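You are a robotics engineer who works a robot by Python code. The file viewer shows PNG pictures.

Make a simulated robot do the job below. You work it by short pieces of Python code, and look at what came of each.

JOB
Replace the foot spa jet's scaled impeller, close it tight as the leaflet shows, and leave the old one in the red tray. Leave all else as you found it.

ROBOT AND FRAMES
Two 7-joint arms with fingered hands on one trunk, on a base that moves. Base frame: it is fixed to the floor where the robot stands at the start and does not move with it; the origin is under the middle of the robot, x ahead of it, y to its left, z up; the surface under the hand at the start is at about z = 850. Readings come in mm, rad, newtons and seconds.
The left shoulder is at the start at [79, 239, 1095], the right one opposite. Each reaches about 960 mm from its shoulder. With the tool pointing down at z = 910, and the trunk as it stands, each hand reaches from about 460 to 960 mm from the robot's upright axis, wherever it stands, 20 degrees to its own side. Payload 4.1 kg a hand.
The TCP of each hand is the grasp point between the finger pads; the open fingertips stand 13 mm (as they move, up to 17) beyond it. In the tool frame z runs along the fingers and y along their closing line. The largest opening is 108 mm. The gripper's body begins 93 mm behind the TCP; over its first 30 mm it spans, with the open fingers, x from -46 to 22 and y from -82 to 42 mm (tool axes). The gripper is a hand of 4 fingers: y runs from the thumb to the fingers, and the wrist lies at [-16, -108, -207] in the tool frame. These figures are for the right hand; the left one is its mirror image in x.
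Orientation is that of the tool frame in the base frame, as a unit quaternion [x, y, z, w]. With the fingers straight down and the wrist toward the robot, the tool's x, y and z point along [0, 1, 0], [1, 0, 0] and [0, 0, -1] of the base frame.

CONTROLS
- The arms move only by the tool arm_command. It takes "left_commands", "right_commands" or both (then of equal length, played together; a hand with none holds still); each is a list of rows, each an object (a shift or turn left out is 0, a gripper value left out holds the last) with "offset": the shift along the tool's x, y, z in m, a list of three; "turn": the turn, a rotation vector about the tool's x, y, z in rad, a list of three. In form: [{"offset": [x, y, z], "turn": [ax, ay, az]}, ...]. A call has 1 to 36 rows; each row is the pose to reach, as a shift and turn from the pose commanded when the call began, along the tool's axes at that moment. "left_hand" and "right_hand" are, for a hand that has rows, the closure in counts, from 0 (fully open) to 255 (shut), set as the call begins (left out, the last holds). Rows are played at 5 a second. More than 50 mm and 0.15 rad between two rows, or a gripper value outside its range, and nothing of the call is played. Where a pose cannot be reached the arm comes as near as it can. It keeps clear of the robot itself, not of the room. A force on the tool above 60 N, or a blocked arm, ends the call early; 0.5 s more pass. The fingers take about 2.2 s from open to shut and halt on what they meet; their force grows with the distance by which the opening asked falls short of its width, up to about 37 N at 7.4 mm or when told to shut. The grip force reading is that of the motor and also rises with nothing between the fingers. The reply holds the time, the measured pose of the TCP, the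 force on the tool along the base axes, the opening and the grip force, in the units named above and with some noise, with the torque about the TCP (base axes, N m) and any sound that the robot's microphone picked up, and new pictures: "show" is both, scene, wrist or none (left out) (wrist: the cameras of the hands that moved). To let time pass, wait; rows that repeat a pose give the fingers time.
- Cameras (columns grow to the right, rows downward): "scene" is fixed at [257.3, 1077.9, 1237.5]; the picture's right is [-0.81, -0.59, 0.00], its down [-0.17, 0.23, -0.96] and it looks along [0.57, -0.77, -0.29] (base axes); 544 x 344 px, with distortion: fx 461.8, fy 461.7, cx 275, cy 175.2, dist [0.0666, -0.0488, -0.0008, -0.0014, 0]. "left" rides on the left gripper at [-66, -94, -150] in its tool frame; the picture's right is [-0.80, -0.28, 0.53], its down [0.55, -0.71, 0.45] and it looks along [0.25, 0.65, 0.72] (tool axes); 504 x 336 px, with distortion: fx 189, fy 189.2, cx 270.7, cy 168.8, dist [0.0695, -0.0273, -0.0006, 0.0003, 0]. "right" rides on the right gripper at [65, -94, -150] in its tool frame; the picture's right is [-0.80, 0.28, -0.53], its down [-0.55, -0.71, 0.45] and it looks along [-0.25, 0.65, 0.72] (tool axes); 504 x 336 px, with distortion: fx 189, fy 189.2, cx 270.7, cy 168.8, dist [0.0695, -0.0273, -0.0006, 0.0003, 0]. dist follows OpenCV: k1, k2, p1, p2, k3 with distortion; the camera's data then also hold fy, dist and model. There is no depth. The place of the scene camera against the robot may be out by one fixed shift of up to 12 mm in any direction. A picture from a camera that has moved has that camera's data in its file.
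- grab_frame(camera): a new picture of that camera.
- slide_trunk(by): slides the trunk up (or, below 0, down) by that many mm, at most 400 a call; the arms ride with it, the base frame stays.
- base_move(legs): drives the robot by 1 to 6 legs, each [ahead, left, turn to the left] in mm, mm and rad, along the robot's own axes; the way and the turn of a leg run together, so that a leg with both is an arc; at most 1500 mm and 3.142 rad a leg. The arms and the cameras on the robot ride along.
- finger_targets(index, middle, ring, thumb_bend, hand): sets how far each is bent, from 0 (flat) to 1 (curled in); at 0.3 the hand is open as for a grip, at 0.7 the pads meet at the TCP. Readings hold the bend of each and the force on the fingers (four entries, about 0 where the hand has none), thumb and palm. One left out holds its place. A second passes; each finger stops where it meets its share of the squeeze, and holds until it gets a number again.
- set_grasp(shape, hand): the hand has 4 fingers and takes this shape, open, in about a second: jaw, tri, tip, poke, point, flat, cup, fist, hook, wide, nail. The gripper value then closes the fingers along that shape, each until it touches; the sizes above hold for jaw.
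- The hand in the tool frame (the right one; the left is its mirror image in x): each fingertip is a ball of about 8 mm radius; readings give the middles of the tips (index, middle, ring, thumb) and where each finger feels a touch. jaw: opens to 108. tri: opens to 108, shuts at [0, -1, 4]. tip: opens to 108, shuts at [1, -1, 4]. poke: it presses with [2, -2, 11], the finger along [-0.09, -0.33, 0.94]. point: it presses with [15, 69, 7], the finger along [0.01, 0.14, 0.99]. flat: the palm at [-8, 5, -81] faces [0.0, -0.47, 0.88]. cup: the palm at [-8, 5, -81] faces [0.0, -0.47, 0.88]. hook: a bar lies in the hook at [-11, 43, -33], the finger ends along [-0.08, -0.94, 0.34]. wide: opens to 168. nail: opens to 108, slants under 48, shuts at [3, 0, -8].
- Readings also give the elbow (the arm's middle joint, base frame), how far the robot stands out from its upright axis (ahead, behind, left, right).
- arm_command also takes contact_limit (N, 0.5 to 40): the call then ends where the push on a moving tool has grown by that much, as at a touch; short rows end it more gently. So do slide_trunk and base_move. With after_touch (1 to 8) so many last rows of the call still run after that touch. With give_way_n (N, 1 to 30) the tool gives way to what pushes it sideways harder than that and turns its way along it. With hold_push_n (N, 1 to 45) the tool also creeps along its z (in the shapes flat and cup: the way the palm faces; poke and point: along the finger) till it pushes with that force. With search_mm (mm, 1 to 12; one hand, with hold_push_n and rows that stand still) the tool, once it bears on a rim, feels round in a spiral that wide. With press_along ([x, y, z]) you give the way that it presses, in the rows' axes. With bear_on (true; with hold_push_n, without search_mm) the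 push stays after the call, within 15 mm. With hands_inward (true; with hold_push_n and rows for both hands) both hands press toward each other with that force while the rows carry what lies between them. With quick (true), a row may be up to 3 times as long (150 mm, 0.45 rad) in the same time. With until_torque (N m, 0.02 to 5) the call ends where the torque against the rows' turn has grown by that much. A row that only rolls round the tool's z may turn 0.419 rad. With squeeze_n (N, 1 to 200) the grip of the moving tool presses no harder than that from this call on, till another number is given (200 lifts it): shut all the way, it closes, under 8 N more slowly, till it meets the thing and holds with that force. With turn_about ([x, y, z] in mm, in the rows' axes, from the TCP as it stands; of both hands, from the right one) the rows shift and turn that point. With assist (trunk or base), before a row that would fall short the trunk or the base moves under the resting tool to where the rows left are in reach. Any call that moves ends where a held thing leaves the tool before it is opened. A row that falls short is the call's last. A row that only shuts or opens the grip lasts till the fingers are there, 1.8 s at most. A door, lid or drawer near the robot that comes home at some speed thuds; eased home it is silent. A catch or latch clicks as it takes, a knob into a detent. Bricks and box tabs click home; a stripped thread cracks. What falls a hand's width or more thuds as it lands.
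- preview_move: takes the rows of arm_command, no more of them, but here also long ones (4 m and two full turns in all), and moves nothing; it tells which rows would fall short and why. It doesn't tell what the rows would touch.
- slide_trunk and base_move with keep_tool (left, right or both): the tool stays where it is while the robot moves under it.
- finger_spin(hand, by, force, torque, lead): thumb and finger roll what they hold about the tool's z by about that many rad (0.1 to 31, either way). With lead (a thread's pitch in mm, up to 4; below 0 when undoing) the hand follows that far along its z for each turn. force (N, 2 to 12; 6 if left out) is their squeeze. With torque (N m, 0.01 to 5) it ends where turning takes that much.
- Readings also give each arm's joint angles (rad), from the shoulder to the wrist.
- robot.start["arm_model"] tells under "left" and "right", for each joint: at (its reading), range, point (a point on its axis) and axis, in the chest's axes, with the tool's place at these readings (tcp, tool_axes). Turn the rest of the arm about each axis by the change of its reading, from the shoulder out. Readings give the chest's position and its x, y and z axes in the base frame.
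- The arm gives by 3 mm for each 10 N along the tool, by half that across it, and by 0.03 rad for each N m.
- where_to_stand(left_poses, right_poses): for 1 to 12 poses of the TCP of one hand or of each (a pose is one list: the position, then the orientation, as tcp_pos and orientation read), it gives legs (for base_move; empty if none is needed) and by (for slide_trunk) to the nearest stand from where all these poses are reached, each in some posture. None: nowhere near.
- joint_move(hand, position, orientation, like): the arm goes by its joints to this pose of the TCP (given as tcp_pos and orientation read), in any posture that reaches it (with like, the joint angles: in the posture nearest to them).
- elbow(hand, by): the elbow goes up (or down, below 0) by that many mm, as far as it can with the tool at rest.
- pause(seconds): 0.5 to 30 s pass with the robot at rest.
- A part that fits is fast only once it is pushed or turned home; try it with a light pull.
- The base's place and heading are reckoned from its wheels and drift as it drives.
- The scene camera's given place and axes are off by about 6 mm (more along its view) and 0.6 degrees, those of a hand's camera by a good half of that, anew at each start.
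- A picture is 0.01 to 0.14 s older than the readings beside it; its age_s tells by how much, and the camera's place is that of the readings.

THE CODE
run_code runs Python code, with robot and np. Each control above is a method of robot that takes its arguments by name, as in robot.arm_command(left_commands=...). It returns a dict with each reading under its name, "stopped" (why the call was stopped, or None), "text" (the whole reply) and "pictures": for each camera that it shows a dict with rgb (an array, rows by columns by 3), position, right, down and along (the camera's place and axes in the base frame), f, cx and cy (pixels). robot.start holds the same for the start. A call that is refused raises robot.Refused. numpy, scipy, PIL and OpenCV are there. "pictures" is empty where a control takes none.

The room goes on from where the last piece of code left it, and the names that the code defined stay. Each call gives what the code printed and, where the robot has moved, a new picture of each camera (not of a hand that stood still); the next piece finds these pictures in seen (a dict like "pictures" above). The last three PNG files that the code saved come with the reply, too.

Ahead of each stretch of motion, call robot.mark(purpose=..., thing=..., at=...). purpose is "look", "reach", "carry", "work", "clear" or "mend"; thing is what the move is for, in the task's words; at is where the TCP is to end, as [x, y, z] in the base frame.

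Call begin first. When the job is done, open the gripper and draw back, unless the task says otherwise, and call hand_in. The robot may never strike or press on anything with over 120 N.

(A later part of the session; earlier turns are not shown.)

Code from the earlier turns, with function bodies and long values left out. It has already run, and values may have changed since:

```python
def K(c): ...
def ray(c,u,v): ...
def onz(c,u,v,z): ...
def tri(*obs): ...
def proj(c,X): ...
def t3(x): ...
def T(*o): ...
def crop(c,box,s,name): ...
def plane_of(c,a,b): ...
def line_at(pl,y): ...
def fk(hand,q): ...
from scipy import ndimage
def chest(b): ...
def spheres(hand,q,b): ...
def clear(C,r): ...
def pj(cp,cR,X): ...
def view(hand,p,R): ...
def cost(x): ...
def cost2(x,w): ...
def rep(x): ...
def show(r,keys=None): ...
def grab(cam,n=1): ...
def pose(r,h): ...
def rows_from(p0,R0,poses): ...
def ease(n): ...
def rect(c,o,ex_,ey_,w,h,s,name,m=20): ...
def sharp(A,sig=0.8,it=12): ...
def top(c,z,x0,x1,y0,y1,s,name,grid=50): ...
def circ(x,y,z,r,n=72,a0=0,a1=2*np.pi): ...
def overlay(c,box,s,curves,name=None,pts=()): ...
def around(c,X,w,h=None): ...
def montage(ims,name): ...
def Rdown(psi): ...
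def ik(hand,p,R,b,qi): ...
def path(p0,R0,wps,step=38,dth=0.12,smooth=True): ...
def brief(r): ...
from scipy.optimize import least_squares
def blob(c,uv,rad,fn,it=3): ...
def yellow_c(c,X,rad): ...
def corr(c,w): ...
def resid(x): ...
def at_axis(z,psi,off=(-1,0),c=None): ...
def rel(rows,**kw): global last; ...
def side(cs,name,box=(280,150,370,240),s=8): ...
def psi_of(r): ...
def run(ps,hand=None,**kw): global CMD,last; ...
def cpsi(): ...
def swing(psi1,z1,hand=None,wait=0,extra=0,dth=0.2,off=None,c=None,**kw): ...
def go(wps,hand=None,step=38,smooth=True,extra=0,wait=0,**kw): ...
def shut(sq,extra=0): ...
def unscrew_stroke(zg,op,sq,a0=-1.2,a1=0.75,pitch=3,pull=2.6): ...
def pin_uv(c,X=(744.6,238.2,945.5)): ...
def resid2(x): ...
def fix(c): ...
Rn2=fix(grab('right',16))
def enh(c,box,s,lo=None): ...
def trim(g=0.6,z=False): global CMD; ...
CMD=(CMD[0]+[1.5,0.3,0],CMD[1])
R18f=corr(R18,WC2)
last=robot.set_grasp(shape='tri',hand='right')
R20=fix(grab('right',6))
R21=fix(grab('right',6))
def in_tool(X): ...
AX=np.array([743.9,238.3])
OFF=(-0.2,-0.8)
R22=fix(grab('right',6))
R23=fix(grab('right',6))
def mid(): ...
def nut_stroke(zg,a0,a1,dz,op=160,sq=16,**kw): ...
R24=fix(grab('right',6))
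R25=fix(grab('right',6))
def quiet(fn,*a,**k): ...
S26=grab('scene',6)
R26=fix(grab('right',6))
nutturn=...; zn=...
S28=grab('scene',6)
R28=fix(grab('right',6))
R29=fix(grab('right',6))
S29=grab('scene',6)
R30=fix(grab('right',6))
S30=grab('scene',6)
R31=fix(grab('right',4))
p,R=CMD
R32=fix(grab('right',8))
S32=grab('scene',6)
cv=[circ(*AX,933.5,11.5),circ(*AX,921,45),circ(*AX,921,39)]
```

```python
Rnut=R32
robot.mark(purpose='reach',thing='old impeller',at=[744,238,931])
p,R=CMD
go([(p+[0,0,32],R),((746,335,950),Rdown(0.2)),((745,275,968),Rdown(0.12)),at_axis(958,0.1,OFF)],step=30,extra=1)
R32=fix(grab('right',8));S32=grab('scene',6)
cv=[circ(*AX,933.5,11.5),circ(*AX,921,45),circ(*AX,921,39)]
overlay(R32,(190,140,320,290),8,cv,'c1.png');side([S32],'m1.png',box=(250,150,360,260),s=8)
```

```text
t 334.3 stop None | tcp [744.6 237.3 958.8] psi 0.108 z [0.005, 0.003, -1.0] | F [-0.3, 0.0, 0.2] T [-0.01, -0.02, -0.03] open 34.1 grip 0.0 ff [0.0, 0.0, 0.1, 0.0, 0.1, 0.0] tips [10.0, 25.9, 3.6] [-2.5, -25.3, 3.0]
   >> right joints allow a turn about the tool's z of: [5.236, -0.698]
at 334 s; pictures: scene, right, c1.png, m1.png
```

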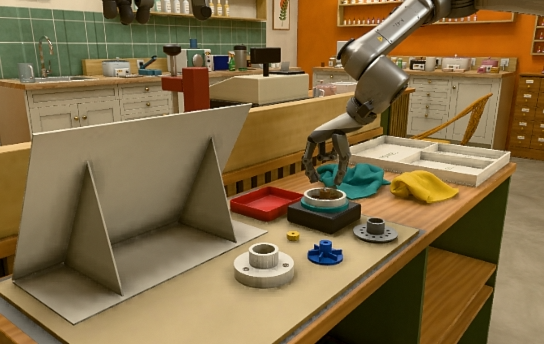

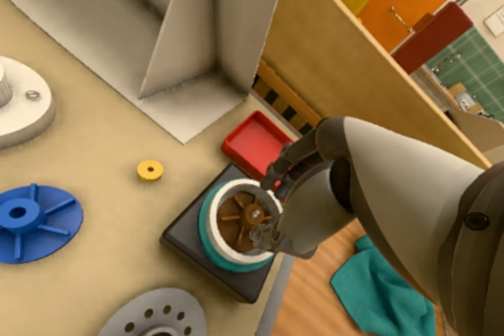

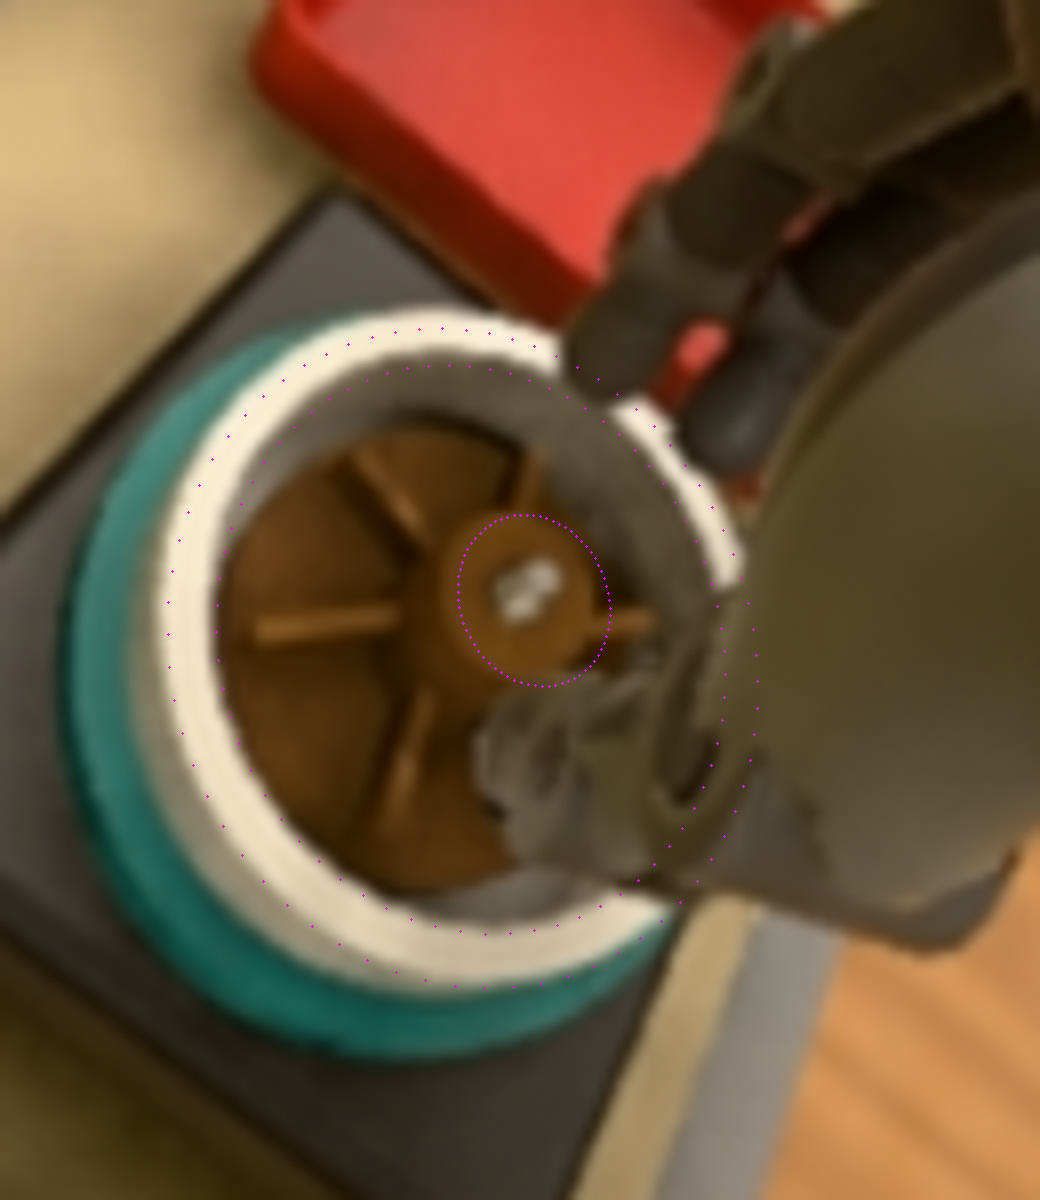

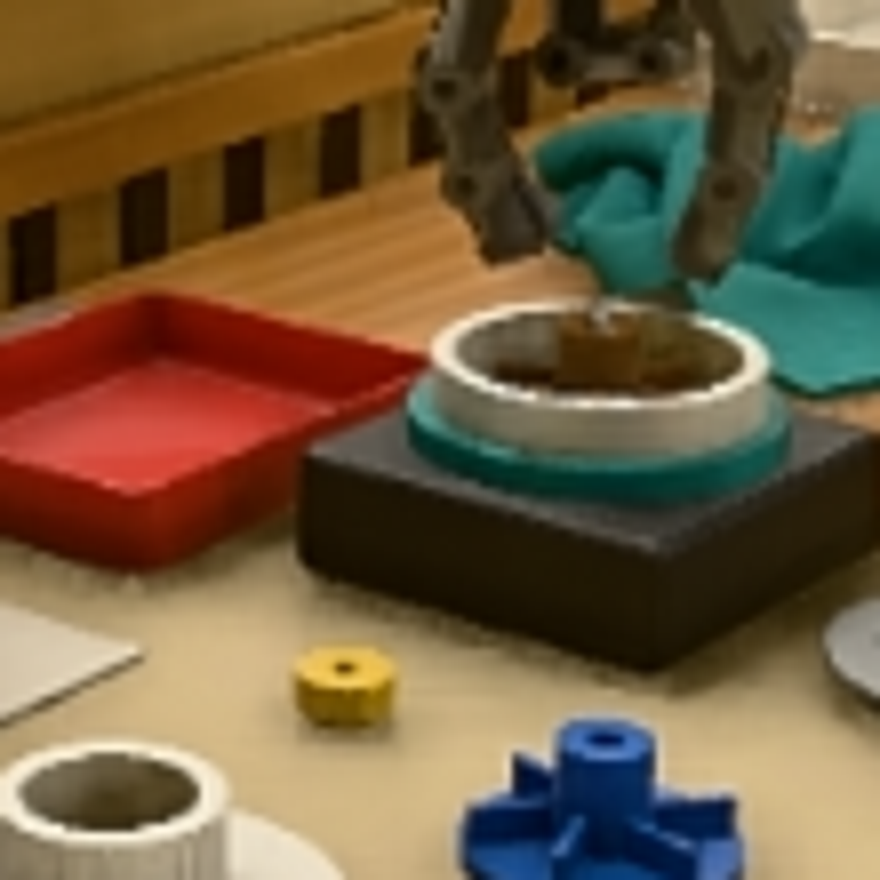

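```python
def edge_pts(c,x,y,z,r,sign,fn,w=4,n=90,minstep=8,angles=None):
    g=ndimage.gaussian_filter(fn(c['rgb'].astype(float)),0.5);out=[]
    for a in (np.linspace(0,2*np.pi,n,endpoint=False) if angles is None else angles):
        rr=np.arange(r-w,r+w+.01,0.1);X=np.stack([x+rr*np.cos(a),y+rr*np.sin(a),np.full_like(rr,z)],1);uv=proj(c,X)
        if uv.min()<1 or uv[:,0].max()>c['rgb'].shape[1]-2 or uv[:,1].max()>c['rgb'].shape[0]-2:continue
        v=ndimage.map_coordinates(g,[uv[:,1],uv[:,0]],order=3,prefilter=True) if False else ndimage.map_coordinates(g,[uv[:,1],uv[:,0]],order=1)
        d=sign*ndimage.gaussian_filter1d(v,5,order=1)*10;i=int(np.argmax(d))
        if 2<i<len(d)-3 and d[i]>minstep: out.append((uv[i],X[i],d[i]))
    return out
def fit_circle(c,x,y,z,r,sign,fn,free_r=True,**k):
    for it in range(2):
        e=edge_pts(c,x,y,z,r,sign,fn,**k);X=np.array([a[1] for a in e])
        o=least_squares(lambda v:np.concatenate([np.hypot(X[:,0]-v[0],X[:,1]-v[1])-v[2],[(v[2]-r)*(0.01 if free_r else 30)]]),[x,y,r],loss='cauchy',f_scale=0.3)
        x,y=o.x[:2];r=o.x[2] if free_r else r
    return np.array([x,y,r]),len(X),np.median(np.abs(o.fun)).round(2)
gray=lambda im:im.mean(2)
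for n,c in dict(R18=R18f,R20=R20,R21=R21,R22=R22,R23=R23,R25=R25,R28=R28,R29=R29,R32=R32).items():
    print(n,'inner',*fit_circle(c,*AX,921,39,1,gray,minstep=20),' outer',*fit_circle(c,*AX,921,46,-1,gray,minstep=15,w=3))
```

```text
R18 inner [743.71 237.3   39.85] 74 0.13  outer [743.85 237.19  46.29] 75 0.12
R20 inner [744.37 236.5   39.81] 80 0.12  outer [744.43 236.39  46.28] 65 0.16
R21 inner [744.32 236.79  40.06] 50 0.1  outer [744.33 236.44  46.58] 52 0.13
R22 inner [744.25 236.23  39.92] 57 0.1  outer [744.45 236.03  46.26] 57 0.07
R23 inner [747.02 237.65  40.12] 57 0.09  outer [747.22 237.75  46.44] 58 0.08
R25 inner [746.85 238.77  40.14] 60 0.13  outer [746.88 238.87  46.4 ] 62 0.12
R28 inner [747.18 239.27  40.02] 62 0.12  outer [747.29 239.38  46.3 ] 63 0.1
R29 inner [745.59 238.79  40.34] 63 0.11  outer [745.94 238.97  46.87] 63 0.14
R32 inner [745.16 239.38  39.81] 70 0.13  outer [745.44 239.36  46.15] 70 0.08
at 334 s; pictures: none, as the robot has not moved
```

```python
VS=dict(R18=R18f,R20=R20,R21=R21,R22=R22,Rn2=Rn2,R23=R23,R24=R24,R25=R25,R26=R26,R28=R28,R29=R29,R32=R32)
for z in (921,922.5,924,925.5):
    A=np.array([(fit_circle(c,*AX,z,39,1,gray,minstep=20)[0]+fit_circle(c,*AX,z,45.5,-1,gray,minstep=15,w=3)[0])/2 for c in VS.values()])
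    print(z,A.mean(0),A.std(0))
    if z==924:print(A.T)
```

```text
921 [745.58 237.93  43.22] [1.2  1.15 0.17]
922.5 [744.93 238.25  42.87] [0.92 0.8  0.17]
924 [744.28 238.57  42.52] [0.71 0.63 0.17]
[[743.18 744.38 744.34 743.56 743.36 745.18 744.25 744.96 745.03 745.35 744.07 743.69]
 [238.84 238.14 238.59 238.01 238.34 237.45 238.3  238.54 238.78 239.05 238.64 240.18]
 [ 42.43  42.43  42.58  42.34  42.44  42.55  42.65  42.52  42.62  42.44  42.95  42.3 ]]
925.5 [743.63 238.9   42.17] [0.64 0.79 0.17]
at 334 s; pictures: none, as the robot has not moved
```

```python
AX=np.array([744.2,238.7]);OFF=(0,-1.2)
print(trim(0.4))
def axis_seen(c,z=924.3):
    a=fit_circle(c,*AX,z,39.1,1,gray,minstep=20,free_r=False);b=fit_circle(c,*AX,z,45.6,-1,gray,minstep=15,w=3,free_r=False)
    return (a[0][:2]+b[0][:2])/2
robot.mark(purpose='reach',thing='old impeller',at=[744,239,931])
go([at_axis(931,0.1,OFF)],step=8,extra=1,contact_limit=3)
if not last['stopped']:
    R33=fix(grab('right',4));a=axis_seen(R33);print('axis',a,in_tool([*a,930]))
    shut(14);oldGrip=pose(last,'right');print(last['right_fingertips'])
R34=fix(grab('right',6));S34=grab('scene',6);a=axis_seen(R34);print('axis',a,in_tool([*a,930]))
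overlay(R34,(190,140,320,290),7,[],'c1.png');side([S34],'m1.png',box=(295,150,355,215),s=12)
```

```text
[-0.08 -1.28  0.  ]
t 335.9 stop None | tcp [746.1 238.1 930.5] psi 0.108 z [0.003, 0.003, -1.0] | F [-0.6, -0.6, 0.2] T [0.02, 0.02, 0.01] open 34.1 grip 0.0 ff [0.0, 0.0, 0.0, 0.0, 0.1, 0.1] tips [10.0, 25.9, 3.6] [-2.5, -25.3, 3.0]
   >> right joints allow a turn about the tool's z of: [5.236, -0.698]
axis [744.11 237.94] [ 0.06 -2.    0.49]
t 337.2 stop None | tcp [746.2 238.2 930.8] psi 0.108 z [0.003, 0.003, -1.0] | F [-0.3, -0.5, -0.1] T [0.0, -0.01, 0.01] open 13.4 grip 9.9 ff [5.8, 4.3, 0.0, 0.0, 9.1, 0.0] tips [9.4, 13.7, 5.1] [-0.9, -17.2, 2.9]
   >> right_touch: [[6.9, 8.8, 5.4], [-6.0, 8.0, 3.4], -, [0.9, -11.1, 3.7]]
   >> right joints allow a turn about the tool's z of: [5.236, -0.698]
   meanF [-0.03, -0.14, 0.18]
   pinch mid tool, world [-0.55 -2.    3.88] [744.28 237.45 926.92]
[[9.4, 13.7, 5.1], [-9.8, 12.7, 4.6], [-26.7, -7.3, -61.4], [-0.9, -17.2, 2.9]]
axis [743.95 237.94] [-0.02 -2.27  0.79]
at 337 s; pictures: scene, right, c1.png, m1.png
```

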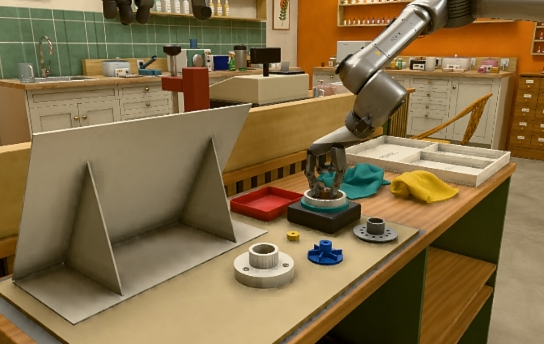

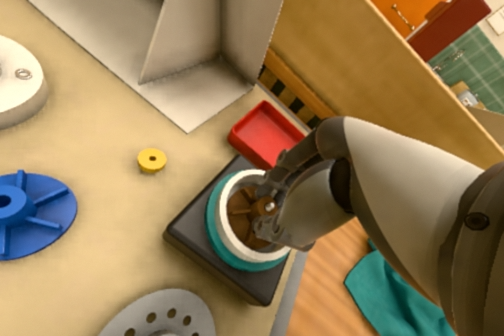

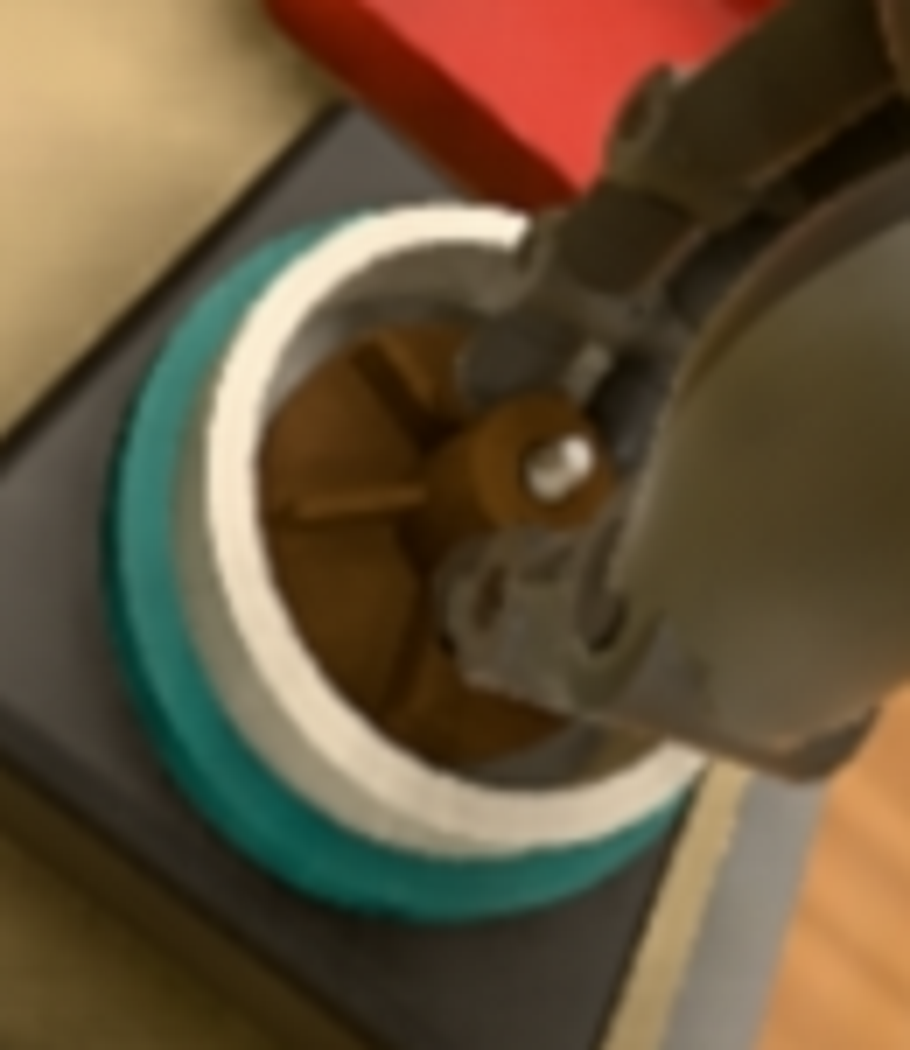

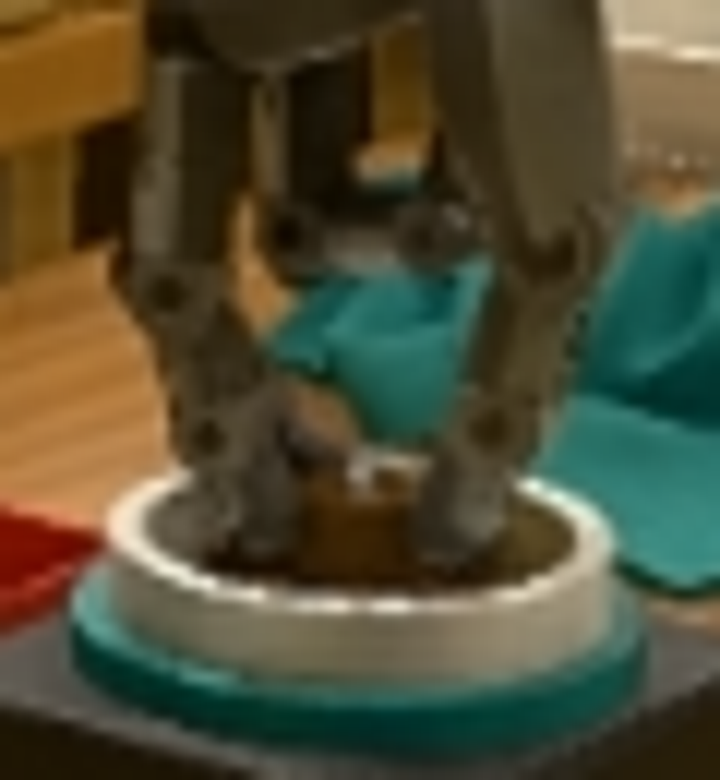

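```python
robot.mark(purpose='carry',thing='old impeller',at=[898,243,892])
p,R=CMD
run([(p+[0,0,d],R) for d in (3,7,12,17,22,27,32,37,42,47,52)],contact_limit=7)
R35=fix(grab('right',6));S35=grab('scene',6)
overlay(R35,(190,140,320,290),7,[],'c1.png');side([S35],'m1.png',box=(295,135,355,215),s=12)
```

```text
t 339.9 stop None | tcp [744.2 238.1 982.7] psi 0.108 z [0.005, 0.003, -1.0] | F [0.4, 0.0, -0.5] T [-0.01, -0.02, -0.02] open 12.8 grip 14.1 ff [7.9, 7.2, 0.1, 0.1, 13.7, 0.0] tips [10.1, 14.2, 5.6] [-0.1, -15.7, 3.1]
   >> right_touch: [[7.1, 10.5, 4.9], [-6.8, 7.9, 3.9], -, [1.6, -11.4, 2.2]]
   >> right joints allow a turn about the tool's z of: [5.236, -0.698]
at 340 s; pictures: scene, right, c1.png, m1.png
```

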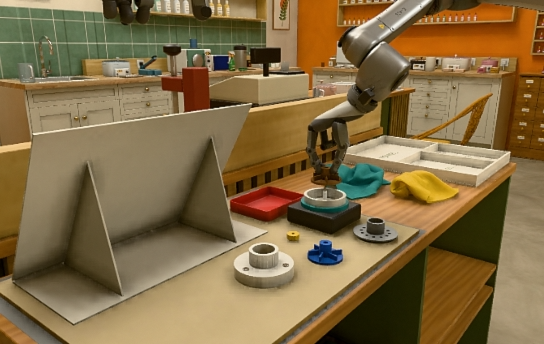

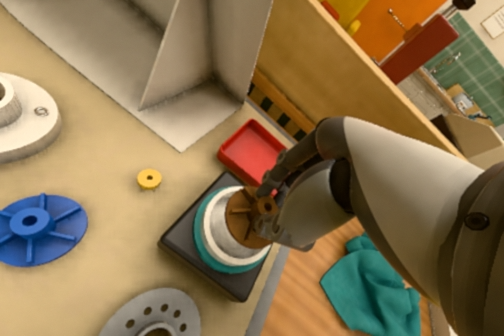

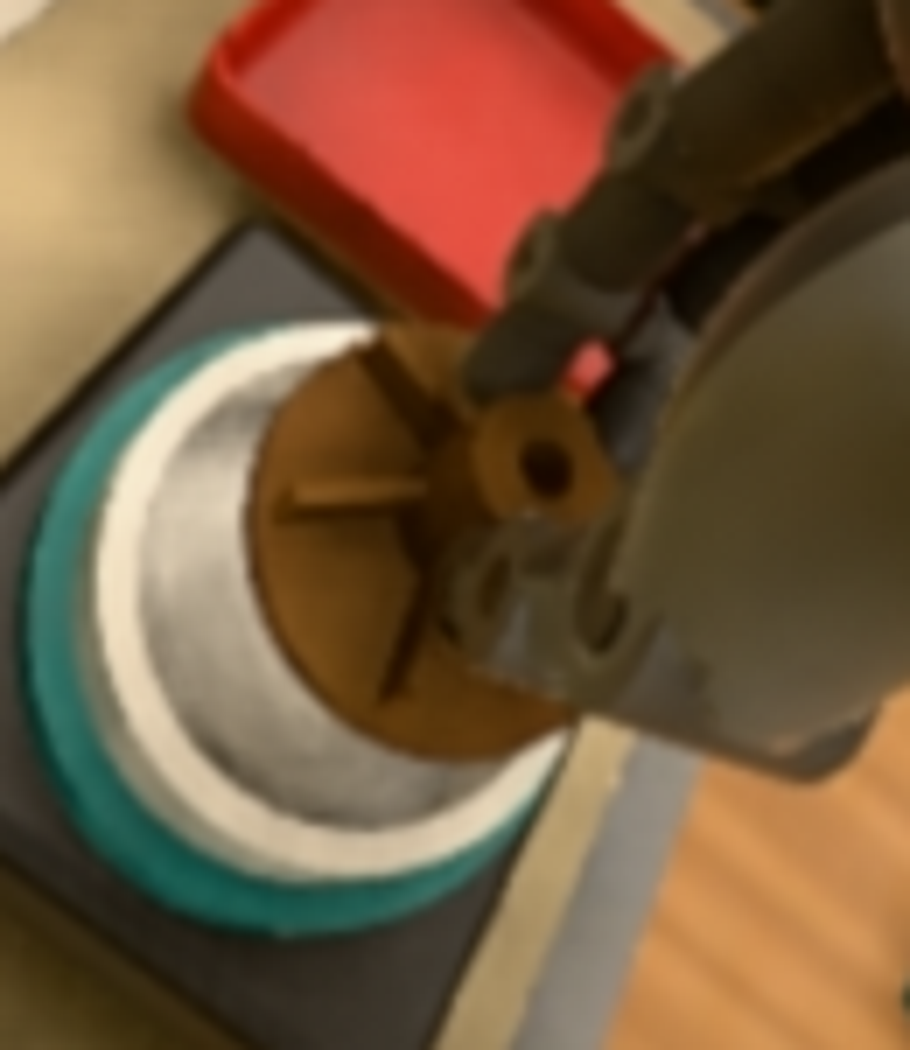

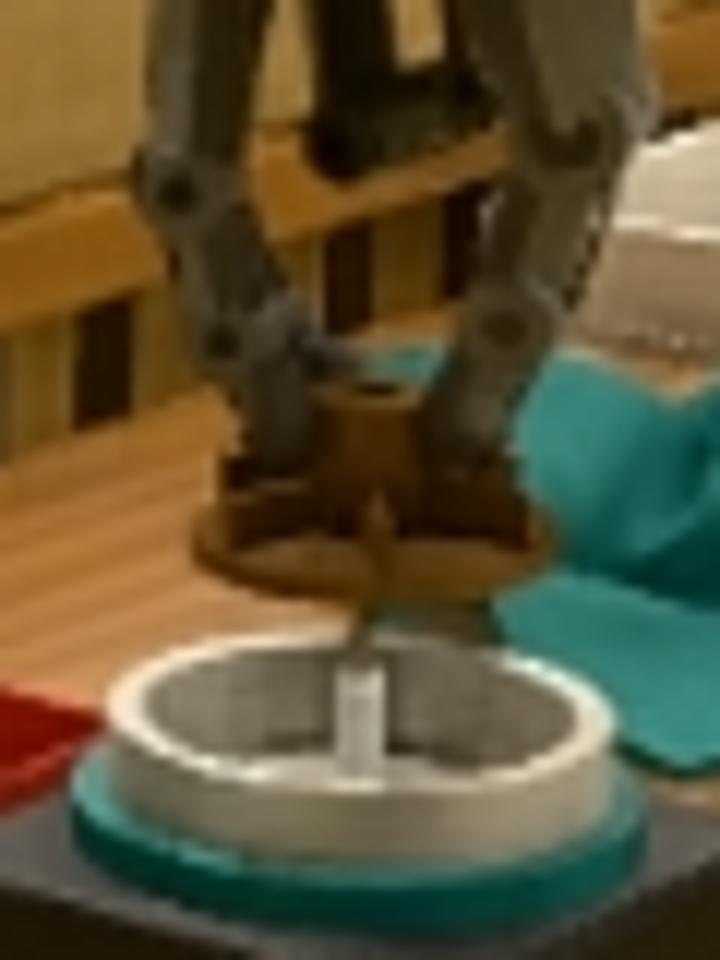

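```python
Rold=R35
Rt=Rdown(0.25)
robot.mark(purpose='carry',thing='old impeller',at=[898,243,890])
wps=[((800,240,985),Rdown(0.16)),((875,242,965),Rt),((898,243,935),Rt),((898,243,903),Rt)]
print(robot.preview_move(right_commands=rows_from(*CMD,path(*CMD,wps+[((898,243,885),Rt)],step=25)))['text'])
go(wps,step=25)
if not last['stopped']:
    p,R=CMD
    run([(p-[0,0,d],R) for d in (4,7,10,13,16,19,22)],contact_limit=2)
R36=fix(grab('right',6));S36=grab('scene',6)
overlay(R36,(150,100,350,320),5,[],'c1.png');side([S36],'m1.png',box=(215,130,375,250),s=7)
```

```text
every row is in reach
right fingertips at the last pose, as now bent (base frame): [[908.0, 256.0, 880.0], [911.0, 236.0, 881.0], [900.0, 215.0, 956.0], [881.0, 239.0, 882.0]]
t 342.6 stop None | tcp [897.5 242.7 902.4] psi 0.251 z [0.001, 0.002, -1.0] | F [0.0, -0.1, -1.2] T [-0.01, -0.02, 0.01] open 11.9 grip 13.6 ff [8.1, 7.2, 0.0, 0.0, 13.5, 0.1] tips [10.1, 14.2, 5.6] [-0.1, -15.7, 3.1]
   >> right_touch: [[6.3, 9.8, 5.0], [-7.1, 8.1, 4.4], -, [1.4, -11.3, 3.6]]
   >> right joints allow a turn about the tool's z of: [1.222, -0.349]
t 344.1 stop stopped in row 5 (right hand): the force on the tool changed by as much as was asked; the commanded pose now lies on the row's line, as far along as the tool got | tcp [897.6 243.3 892.8] psi 0.251 z [0.004, 0.005, -1.0] | F [0.7, 1.2, 0.2] T [0.0, -0.02, -0.01] open 11.2 grip 13.5 ff [8.2, 6.8, 0.0, 0.0, 13.4, 0.0] tips [10.1, 14.2, 5.6] [-0.1, -15.7, 3.1]
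   >> right_touch: [[7.5, 10.2, 4.9], [-7.4, 8.2, 3.5], -, [1.2, -11.4, 3.4]]
   >> right joints allow a turn about the tool's z of: [1.222, -0.349]
   >> stopped in row 5 (right hand): the force on the tool changed by as much as was asked; the commanded pose now lies on the row's line, as far along as the tool got
   resync [897.5  243.12 892.74]
at 344 s; pictures: scene, right, c1.png, m1.png
```

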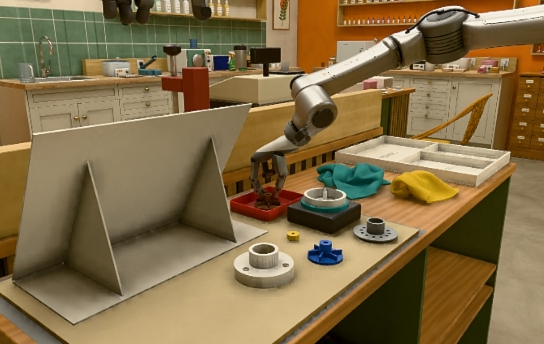

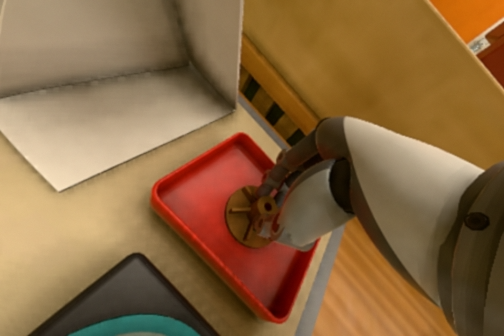

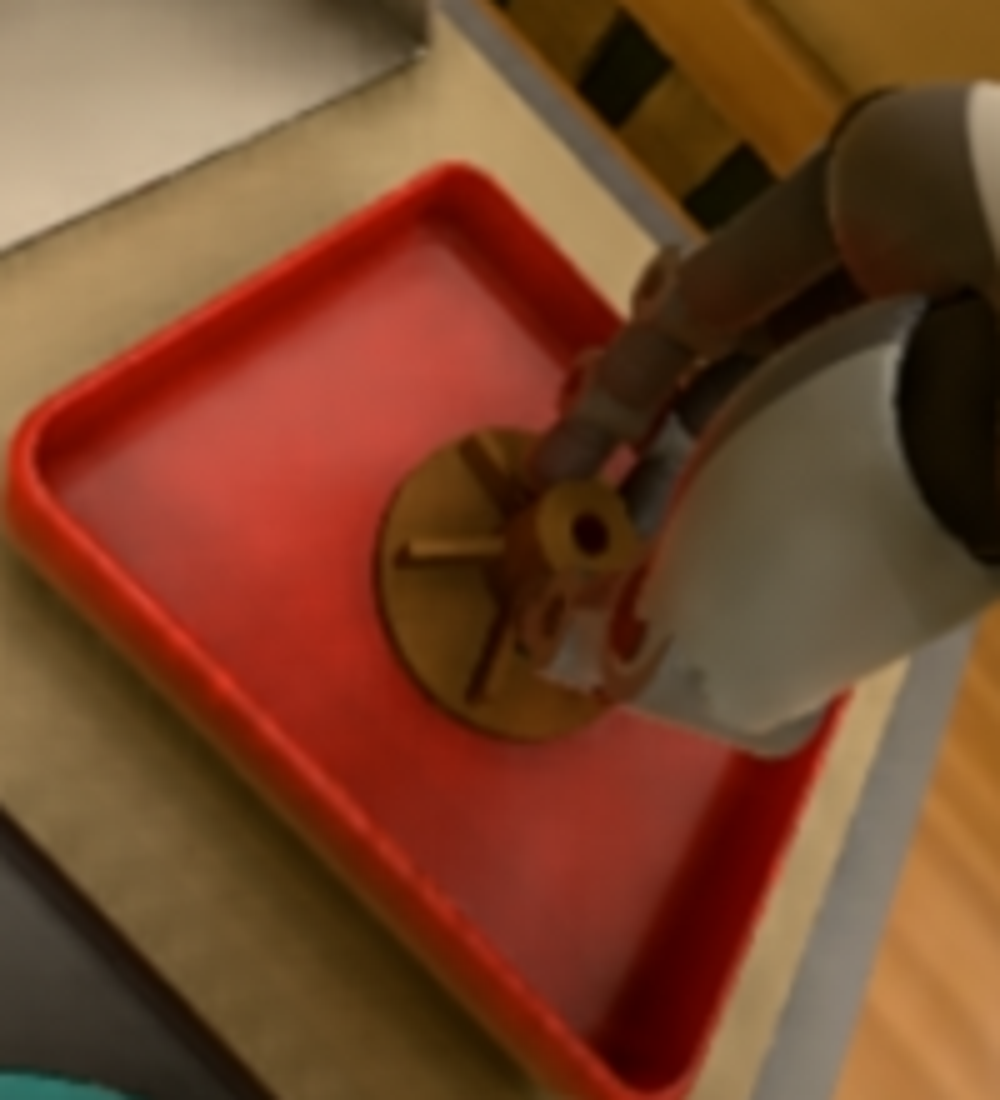

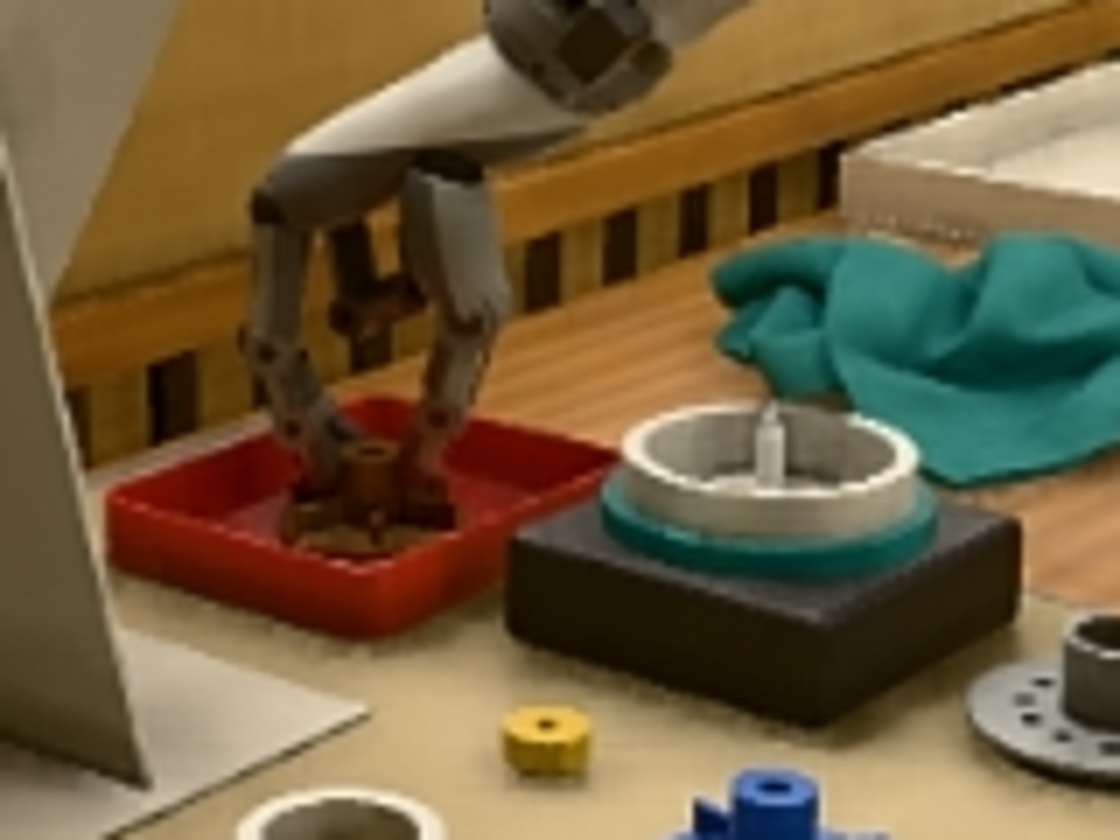

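```python
robot.mark(purpose='clear',thing='old impeller',at=[897,243,935])
run([CMD],168)
robot.mark(purpose='reach',thing='new impeller',at=[653,392,887])
BL_=np.array([652.7,391.7]);p,R=CMD
go([(p+[0,0,40],R),((860,245,970),Rdown(0.22)),((770,270,980),Rdown(0.16)),((680,365,960),Rdown(0.1)),at_axis(915,0.1,OFF,BL_)],step=36,extra=1)
R37=fix(grab('right',6));S37=grab('scene',6)
blueness=lambda im:im[...,2]-im[...,0]
for c in (R30,R32,R35,R37):
    print('disc',*fit_circle(c,*BL_,861,33,-1,blueness,w=5),'hole',*fit_circle(c,*BL_,889.5,4.5,1,lambda im:im[...,2],w=2.5,minstep=3))
overlay(R37,(190,140,320,290),7,[circ(*BL_,889.5,11.5),circ(*BL_,861,33)],'c1.png');
```

```text
t 345.7 stop None | tcp [897.5 243.2 892.5] psi 0.251 z [0.002, 0.003, -1.0] | F [0.0, -0.6, 0.1] T [0.0, 0.0, -0.03] open 37.5 grip 0.0 ff [0.1, 0.0, 0.1, 0.1, 0.0, 0.0] tips [10.2, 26.0, 5.4] [-1.7, -26.8, 2.7]
   >> right joints allow a turn about the tool's z of: [1.222, -0.349]
   meanF [0.0, -0.19, 0.43]
t 348.9 stop None | tcp [653.3 392.2 913.6] psi 0.102 z [0.0, -0.008, -1.0] | F [0.2, 0.0, -1.1] T [-0.03, -0.01, -0.01] open 37.5 grip 0.0 ff [0.0, 0.1, 0.0, 0.0, 0.0, 0.0] tips [10.2, 26.0, 5.4] [-1.7, -26.8, 2.7]
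   >> right joints allow a turn about the tool's z of: [1.92, -1.047]
disc [651.7  390.35  33.78] 68 0.03 hole [651.42 390.26   4.44] 90 0.03
disc [651.25 393.16  33.53] 58 0.09 hole [651.47 391.96   4.31] 90 0.01
disc [650.47 391.66  33.44] 65 0.1 hole [650.59 390.7    4.3 ] 90 0.05
disc [651.03 390.21  33.68] 76 0.2 hole [649.93 391.06   4.06] 90 0.06
at 349 s; pictures: scene, right, c1.png
```

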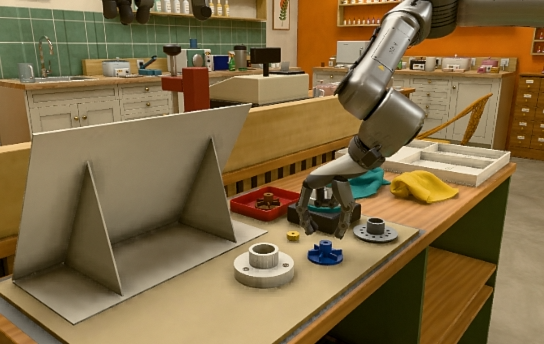

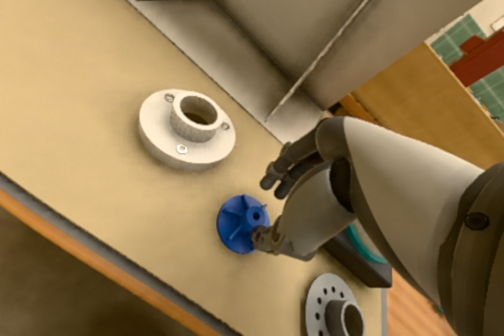

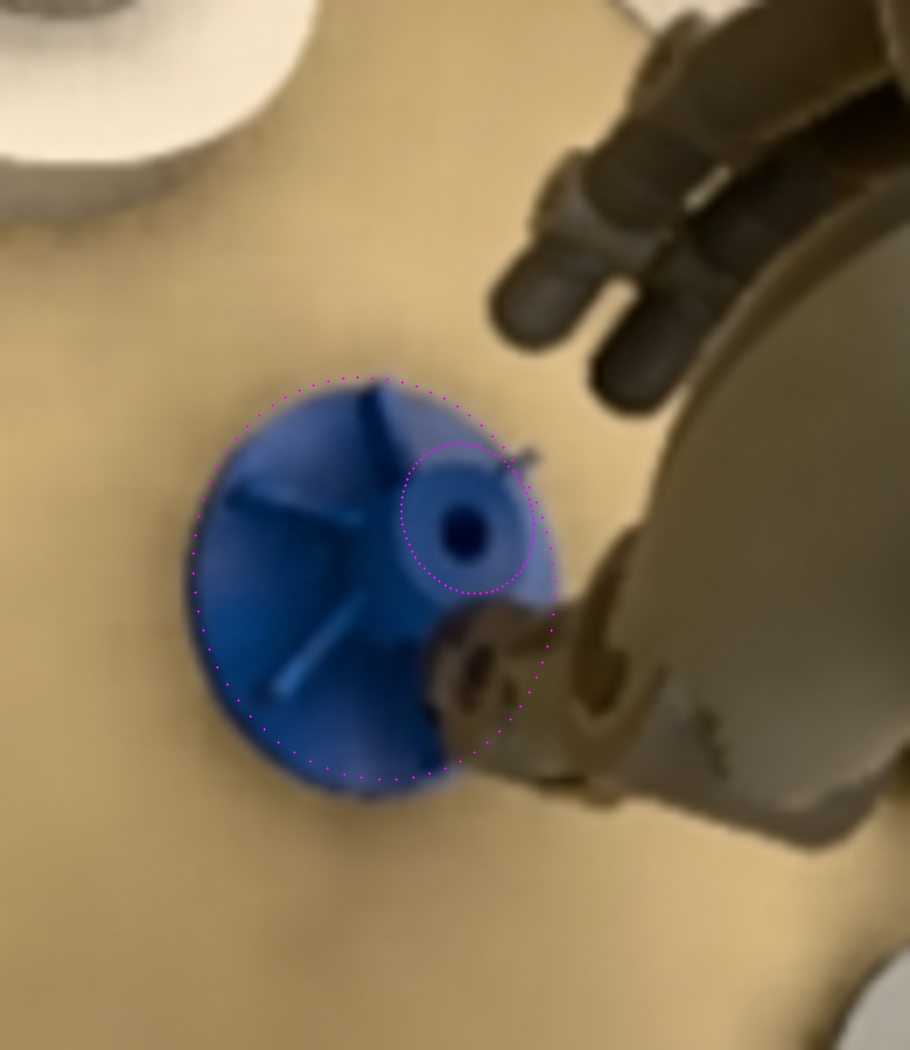

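```python
BL_=np.array([650.8,390.8]);print(trim(0.4));OFF=(0,-1.4)
robot.mark(purpose='reach',thing='new impeller',at=[652,391,887])
go([at_axis(887,0.1,OFF,BL_)],step=8,extra=1,contact_limit=3)
if not last['stopped']:
    R38=fix(grab('right',4));shut(14,extra=1);print(last['right_fingertips']);blueGrip=pose(last,'right')
    R39=fix(grab('right',4))
    for c in (R38,R39):
        h=fit_circle(c,*BL_,889,4.3,1,lambda im:im[...,2],w=2.5,minstep=3)[0];print('hole',h,in_tool([h[0],h[1],889]))
    robot.mark(purpose='carry',thing='new impeller',at=[745,239,931])
    p,R=CMD
    go([(p+[0,0,25],R),((665,370,965),R),((715,290,990),R),at_axis(984,0.1,OFF)],step=24,extra=1)
R40=fix(grab('right',8));S40=grab('scene',6)
montage([overlay(c,(190,140,320,290),6,[]) for c in (Rold,R40)],'c1.png');side([S35,S40],'m1.png',box=(295,135,355,215),s=12)
```

```text
[-0.59  0.38  0.  ]
t 350.4 stop None | tcp [652.5 391.1 887.2] psi 0.102 z [0.0, -0.008, -1.0] | F [-0.1, -0.8, 0.4] T [0.0, -0.03, -0.01] open 37.7 grip 0.0 ff [0.0, 0.5, 0.1, 0.1, 0.0, 0.0] tips [10.2, 26.0, 5.4] [-1.7, -26.8, 2.7]
   >> right_touch: [-, [-12.5, 23.5, 12.8], -, -]
   >> right joints allow a turn about the tool's z of: [1.745, -1.047]
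t 351.9 stop None | tcp [651.9 391.  886.2] psi 0.102 z [0.0, -0.008, -1.0] | F [-0.8, 0.0, 0.3] T [0.03, -0.01, -0.01] open 16.7 grip 10.2 ff [6.5, 4.0, 0.0, 0.0, 9.9, 0.0] tips [9.6, 17.8, 4.9] [-0.2, -13.0, 1.5]
   >> right_touch: [[7.8, 12.9, 3.6], [-4.0, 8.4, 3.2], -, [2.3, -8.9, 3.1]]
   >> right joints allow a turn about the tool's z of: [1.745, -1.047]
   meanF [-0.22, -0.18, 0.57]
   pinch mid tool, world [-0.2   0.53  2.75] [652.44 390.83 883.45]
[[9.6, 17.8, 4.9], [-10.0, 10.3, 3.1], [-26.7, -8.3, -63.1], [-0.2, -13.0, 1.5]]
hole [650.07 391.25   4.05] [ 0.41 -1.79 -2.8 ]
hole [652.63 392.94   5.  ] [ 1.84  0.93 -2.82]
t 355.2 stop None | tcp [746.8 239.3 985.8] psi 0.102 z [-0.001, -0.007, -1.0] | F [-0.3, 0.1, -0.4] T [0.01, 0.03, -0.04] open 10.2 grip 14.3 ff [9.6, 5.1, 0.0, 0.1, 11.3, 0.0] tips [10.2, 17.9, 4.8] [0.9, -13.1, 2.8]
   >> right_touch: [[8.3, 13.0, 5.5], [-3.8, 5.9, 4.6], -, [1.4, -7.4, 2.7]]
   >> right joints allow a turn about the tool's z of: [5.236, -0.698]
at 355 s; pictures: scene, right, c1.png, m1.png
```

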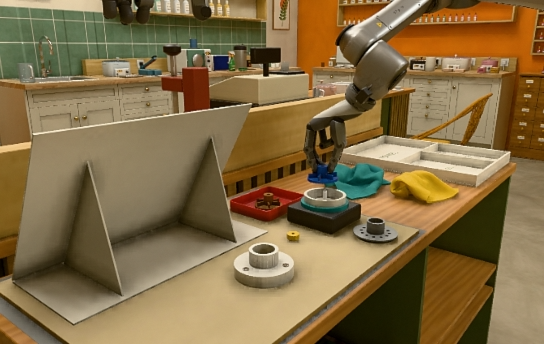

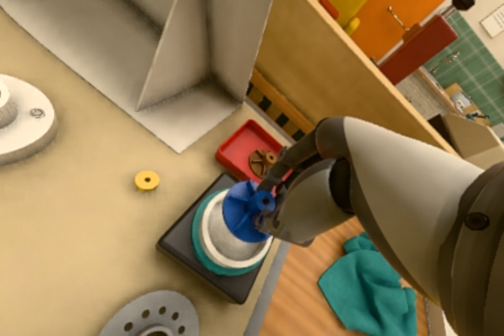

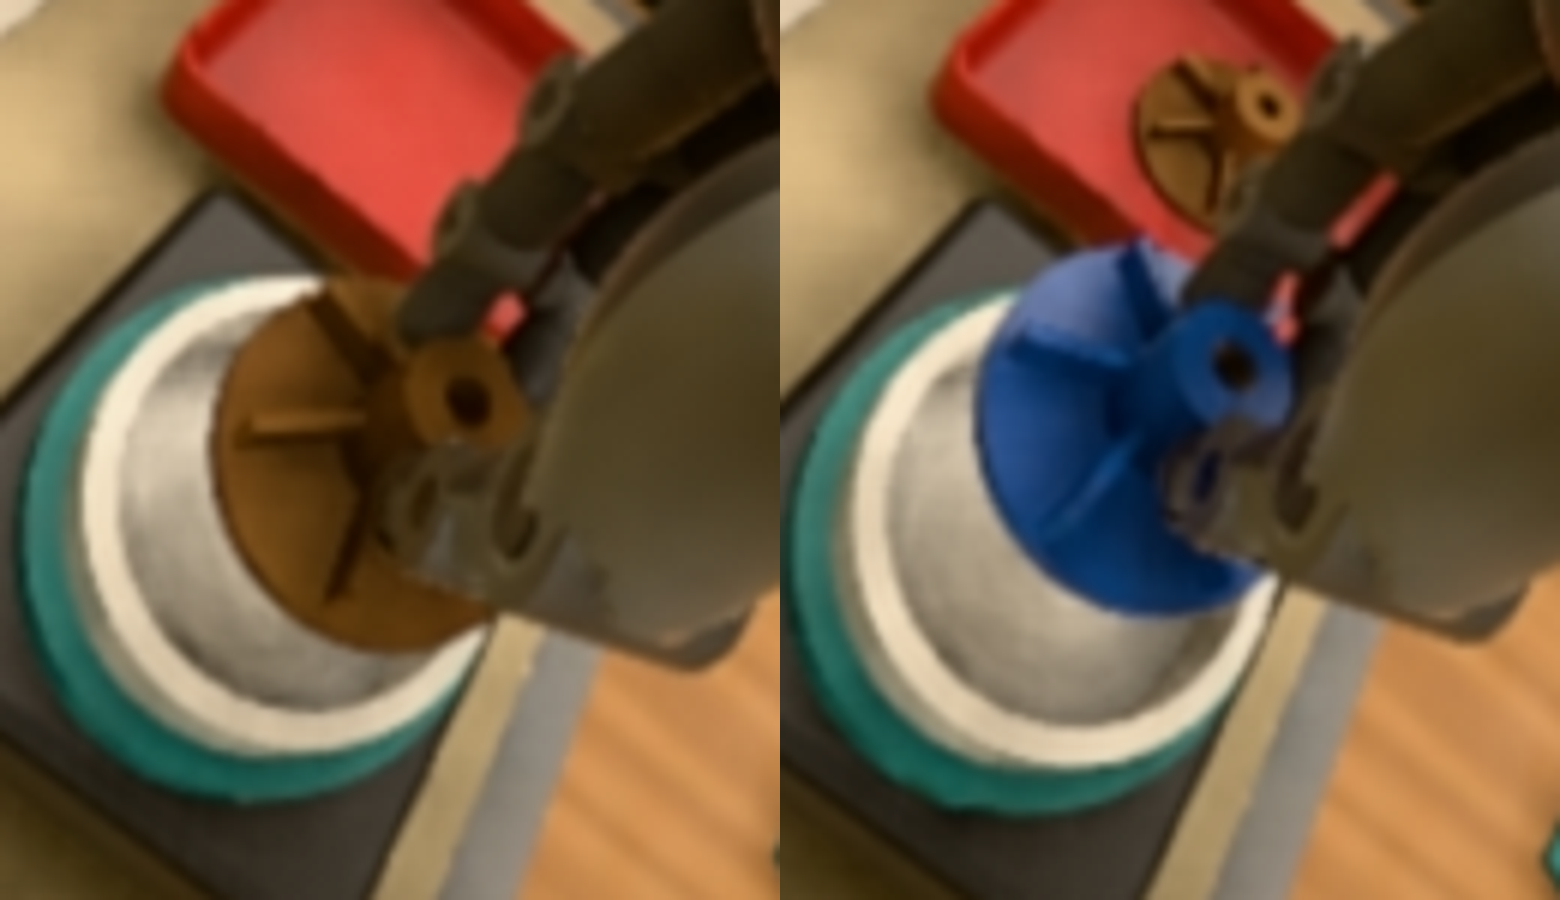

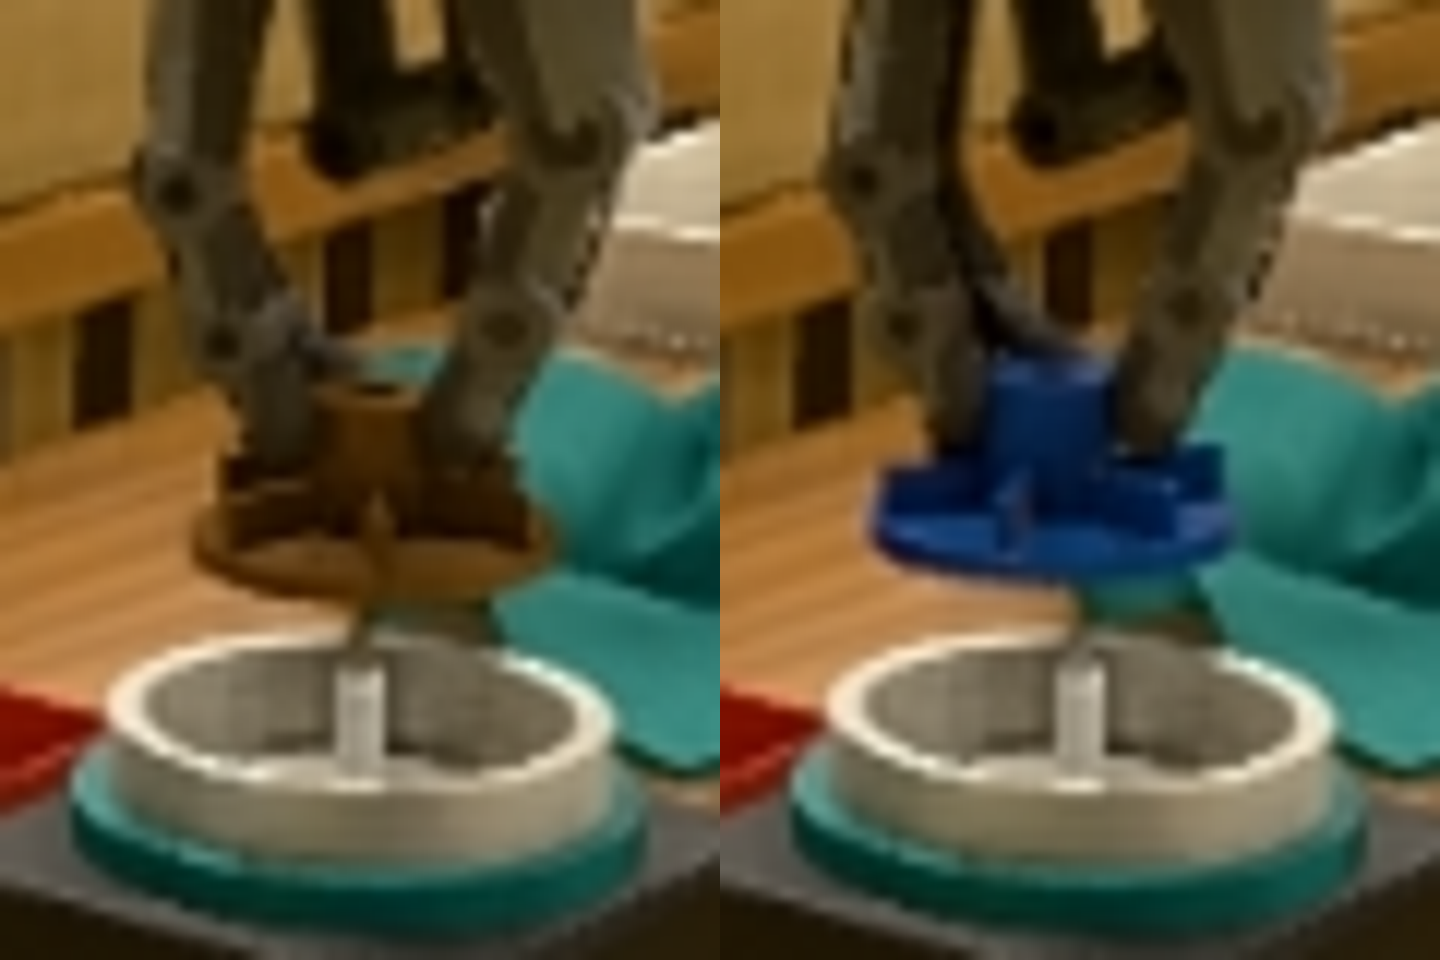

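```python
def held_blue(c,pz):
    p,R=pz
    h=fit_circle(c,*(p+R@[3,3,0])[:2],p[2]+2.8,4.3,1,lambda im:im[...,2],w=2.5,minstep=3,free_r=False)
    out=[np.array([*h[0][:2],p[2]+2.8])]
    for dz in (-26,):
        d=fit_circle(c,*h[0][:2],p[2]+dz,33.6,-1,blueness,w=4,free_r=False,minstep=8);d2=fit_circle(c,*h[0][:2],p[2]+dz,33.6,-1,blueness,w=4,minstep=8)
        out.append(np.array([*d[0][:2],p[2]+dz]));print('  disc free r',d2,'hole',h[1:])
    return out,[R.T@(o_-p) for o_ in out]
print('R38 (on mat, level)');print(held_blue(R38,(np.array([652.5,391.1,887.2]),blueGrip[1]))[1])
print('R39');print(held_blue(R39,blueGrip)[1])
print('R40');w_,t_=held_blue(R40,pose(last,'right'));print(w_,t_)
a=axis_seen(R40);print('axis',a,in_tool([*a,930]))
overlay(R40,(190,140,320,290),8,[circ(*w_[0],4.3),circ(*w_[0],11.5),circ(*w_[1],33.6),circ(*a,924.3,39.1),circ(*a,924.3,45.6)],'c1.png');
```

```text
R38 (on mat, level)
  disc free r (array([650.63, 390.57,  33.64]), 63, np.float64(0.2)) hole (90, np.float64(0.15))
[array([ 1.18, -2.07, -2.81]), array([-0.08, -1.91, 26.  ])]
R39
  disc free r (array([655.3 , 395.12,  33.76]), 73, np.float64(0.28)) hole (90, np.float64(0.08))
[array([ 4.47,  3.1 , -2.84]), array([ 4.17,  3.7 , 25.96])]
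R40
  disc free r (array([747.9 , 245.08,  33.33]), 75, np.float64(0.39)) hole (90, np.float64(0.16))
[array([747.47, 245.52, 988.6 ]), array([748.11, 244.98, 959.8 ])] [array([ 6.1 ,  1.29, -2.85]), array([ 5.69,  1.93, 25.96])]
axis [743.6  239.29] [ 0.71 -3.09 55.8 ]
at 355 s; pictures: c1.png
```

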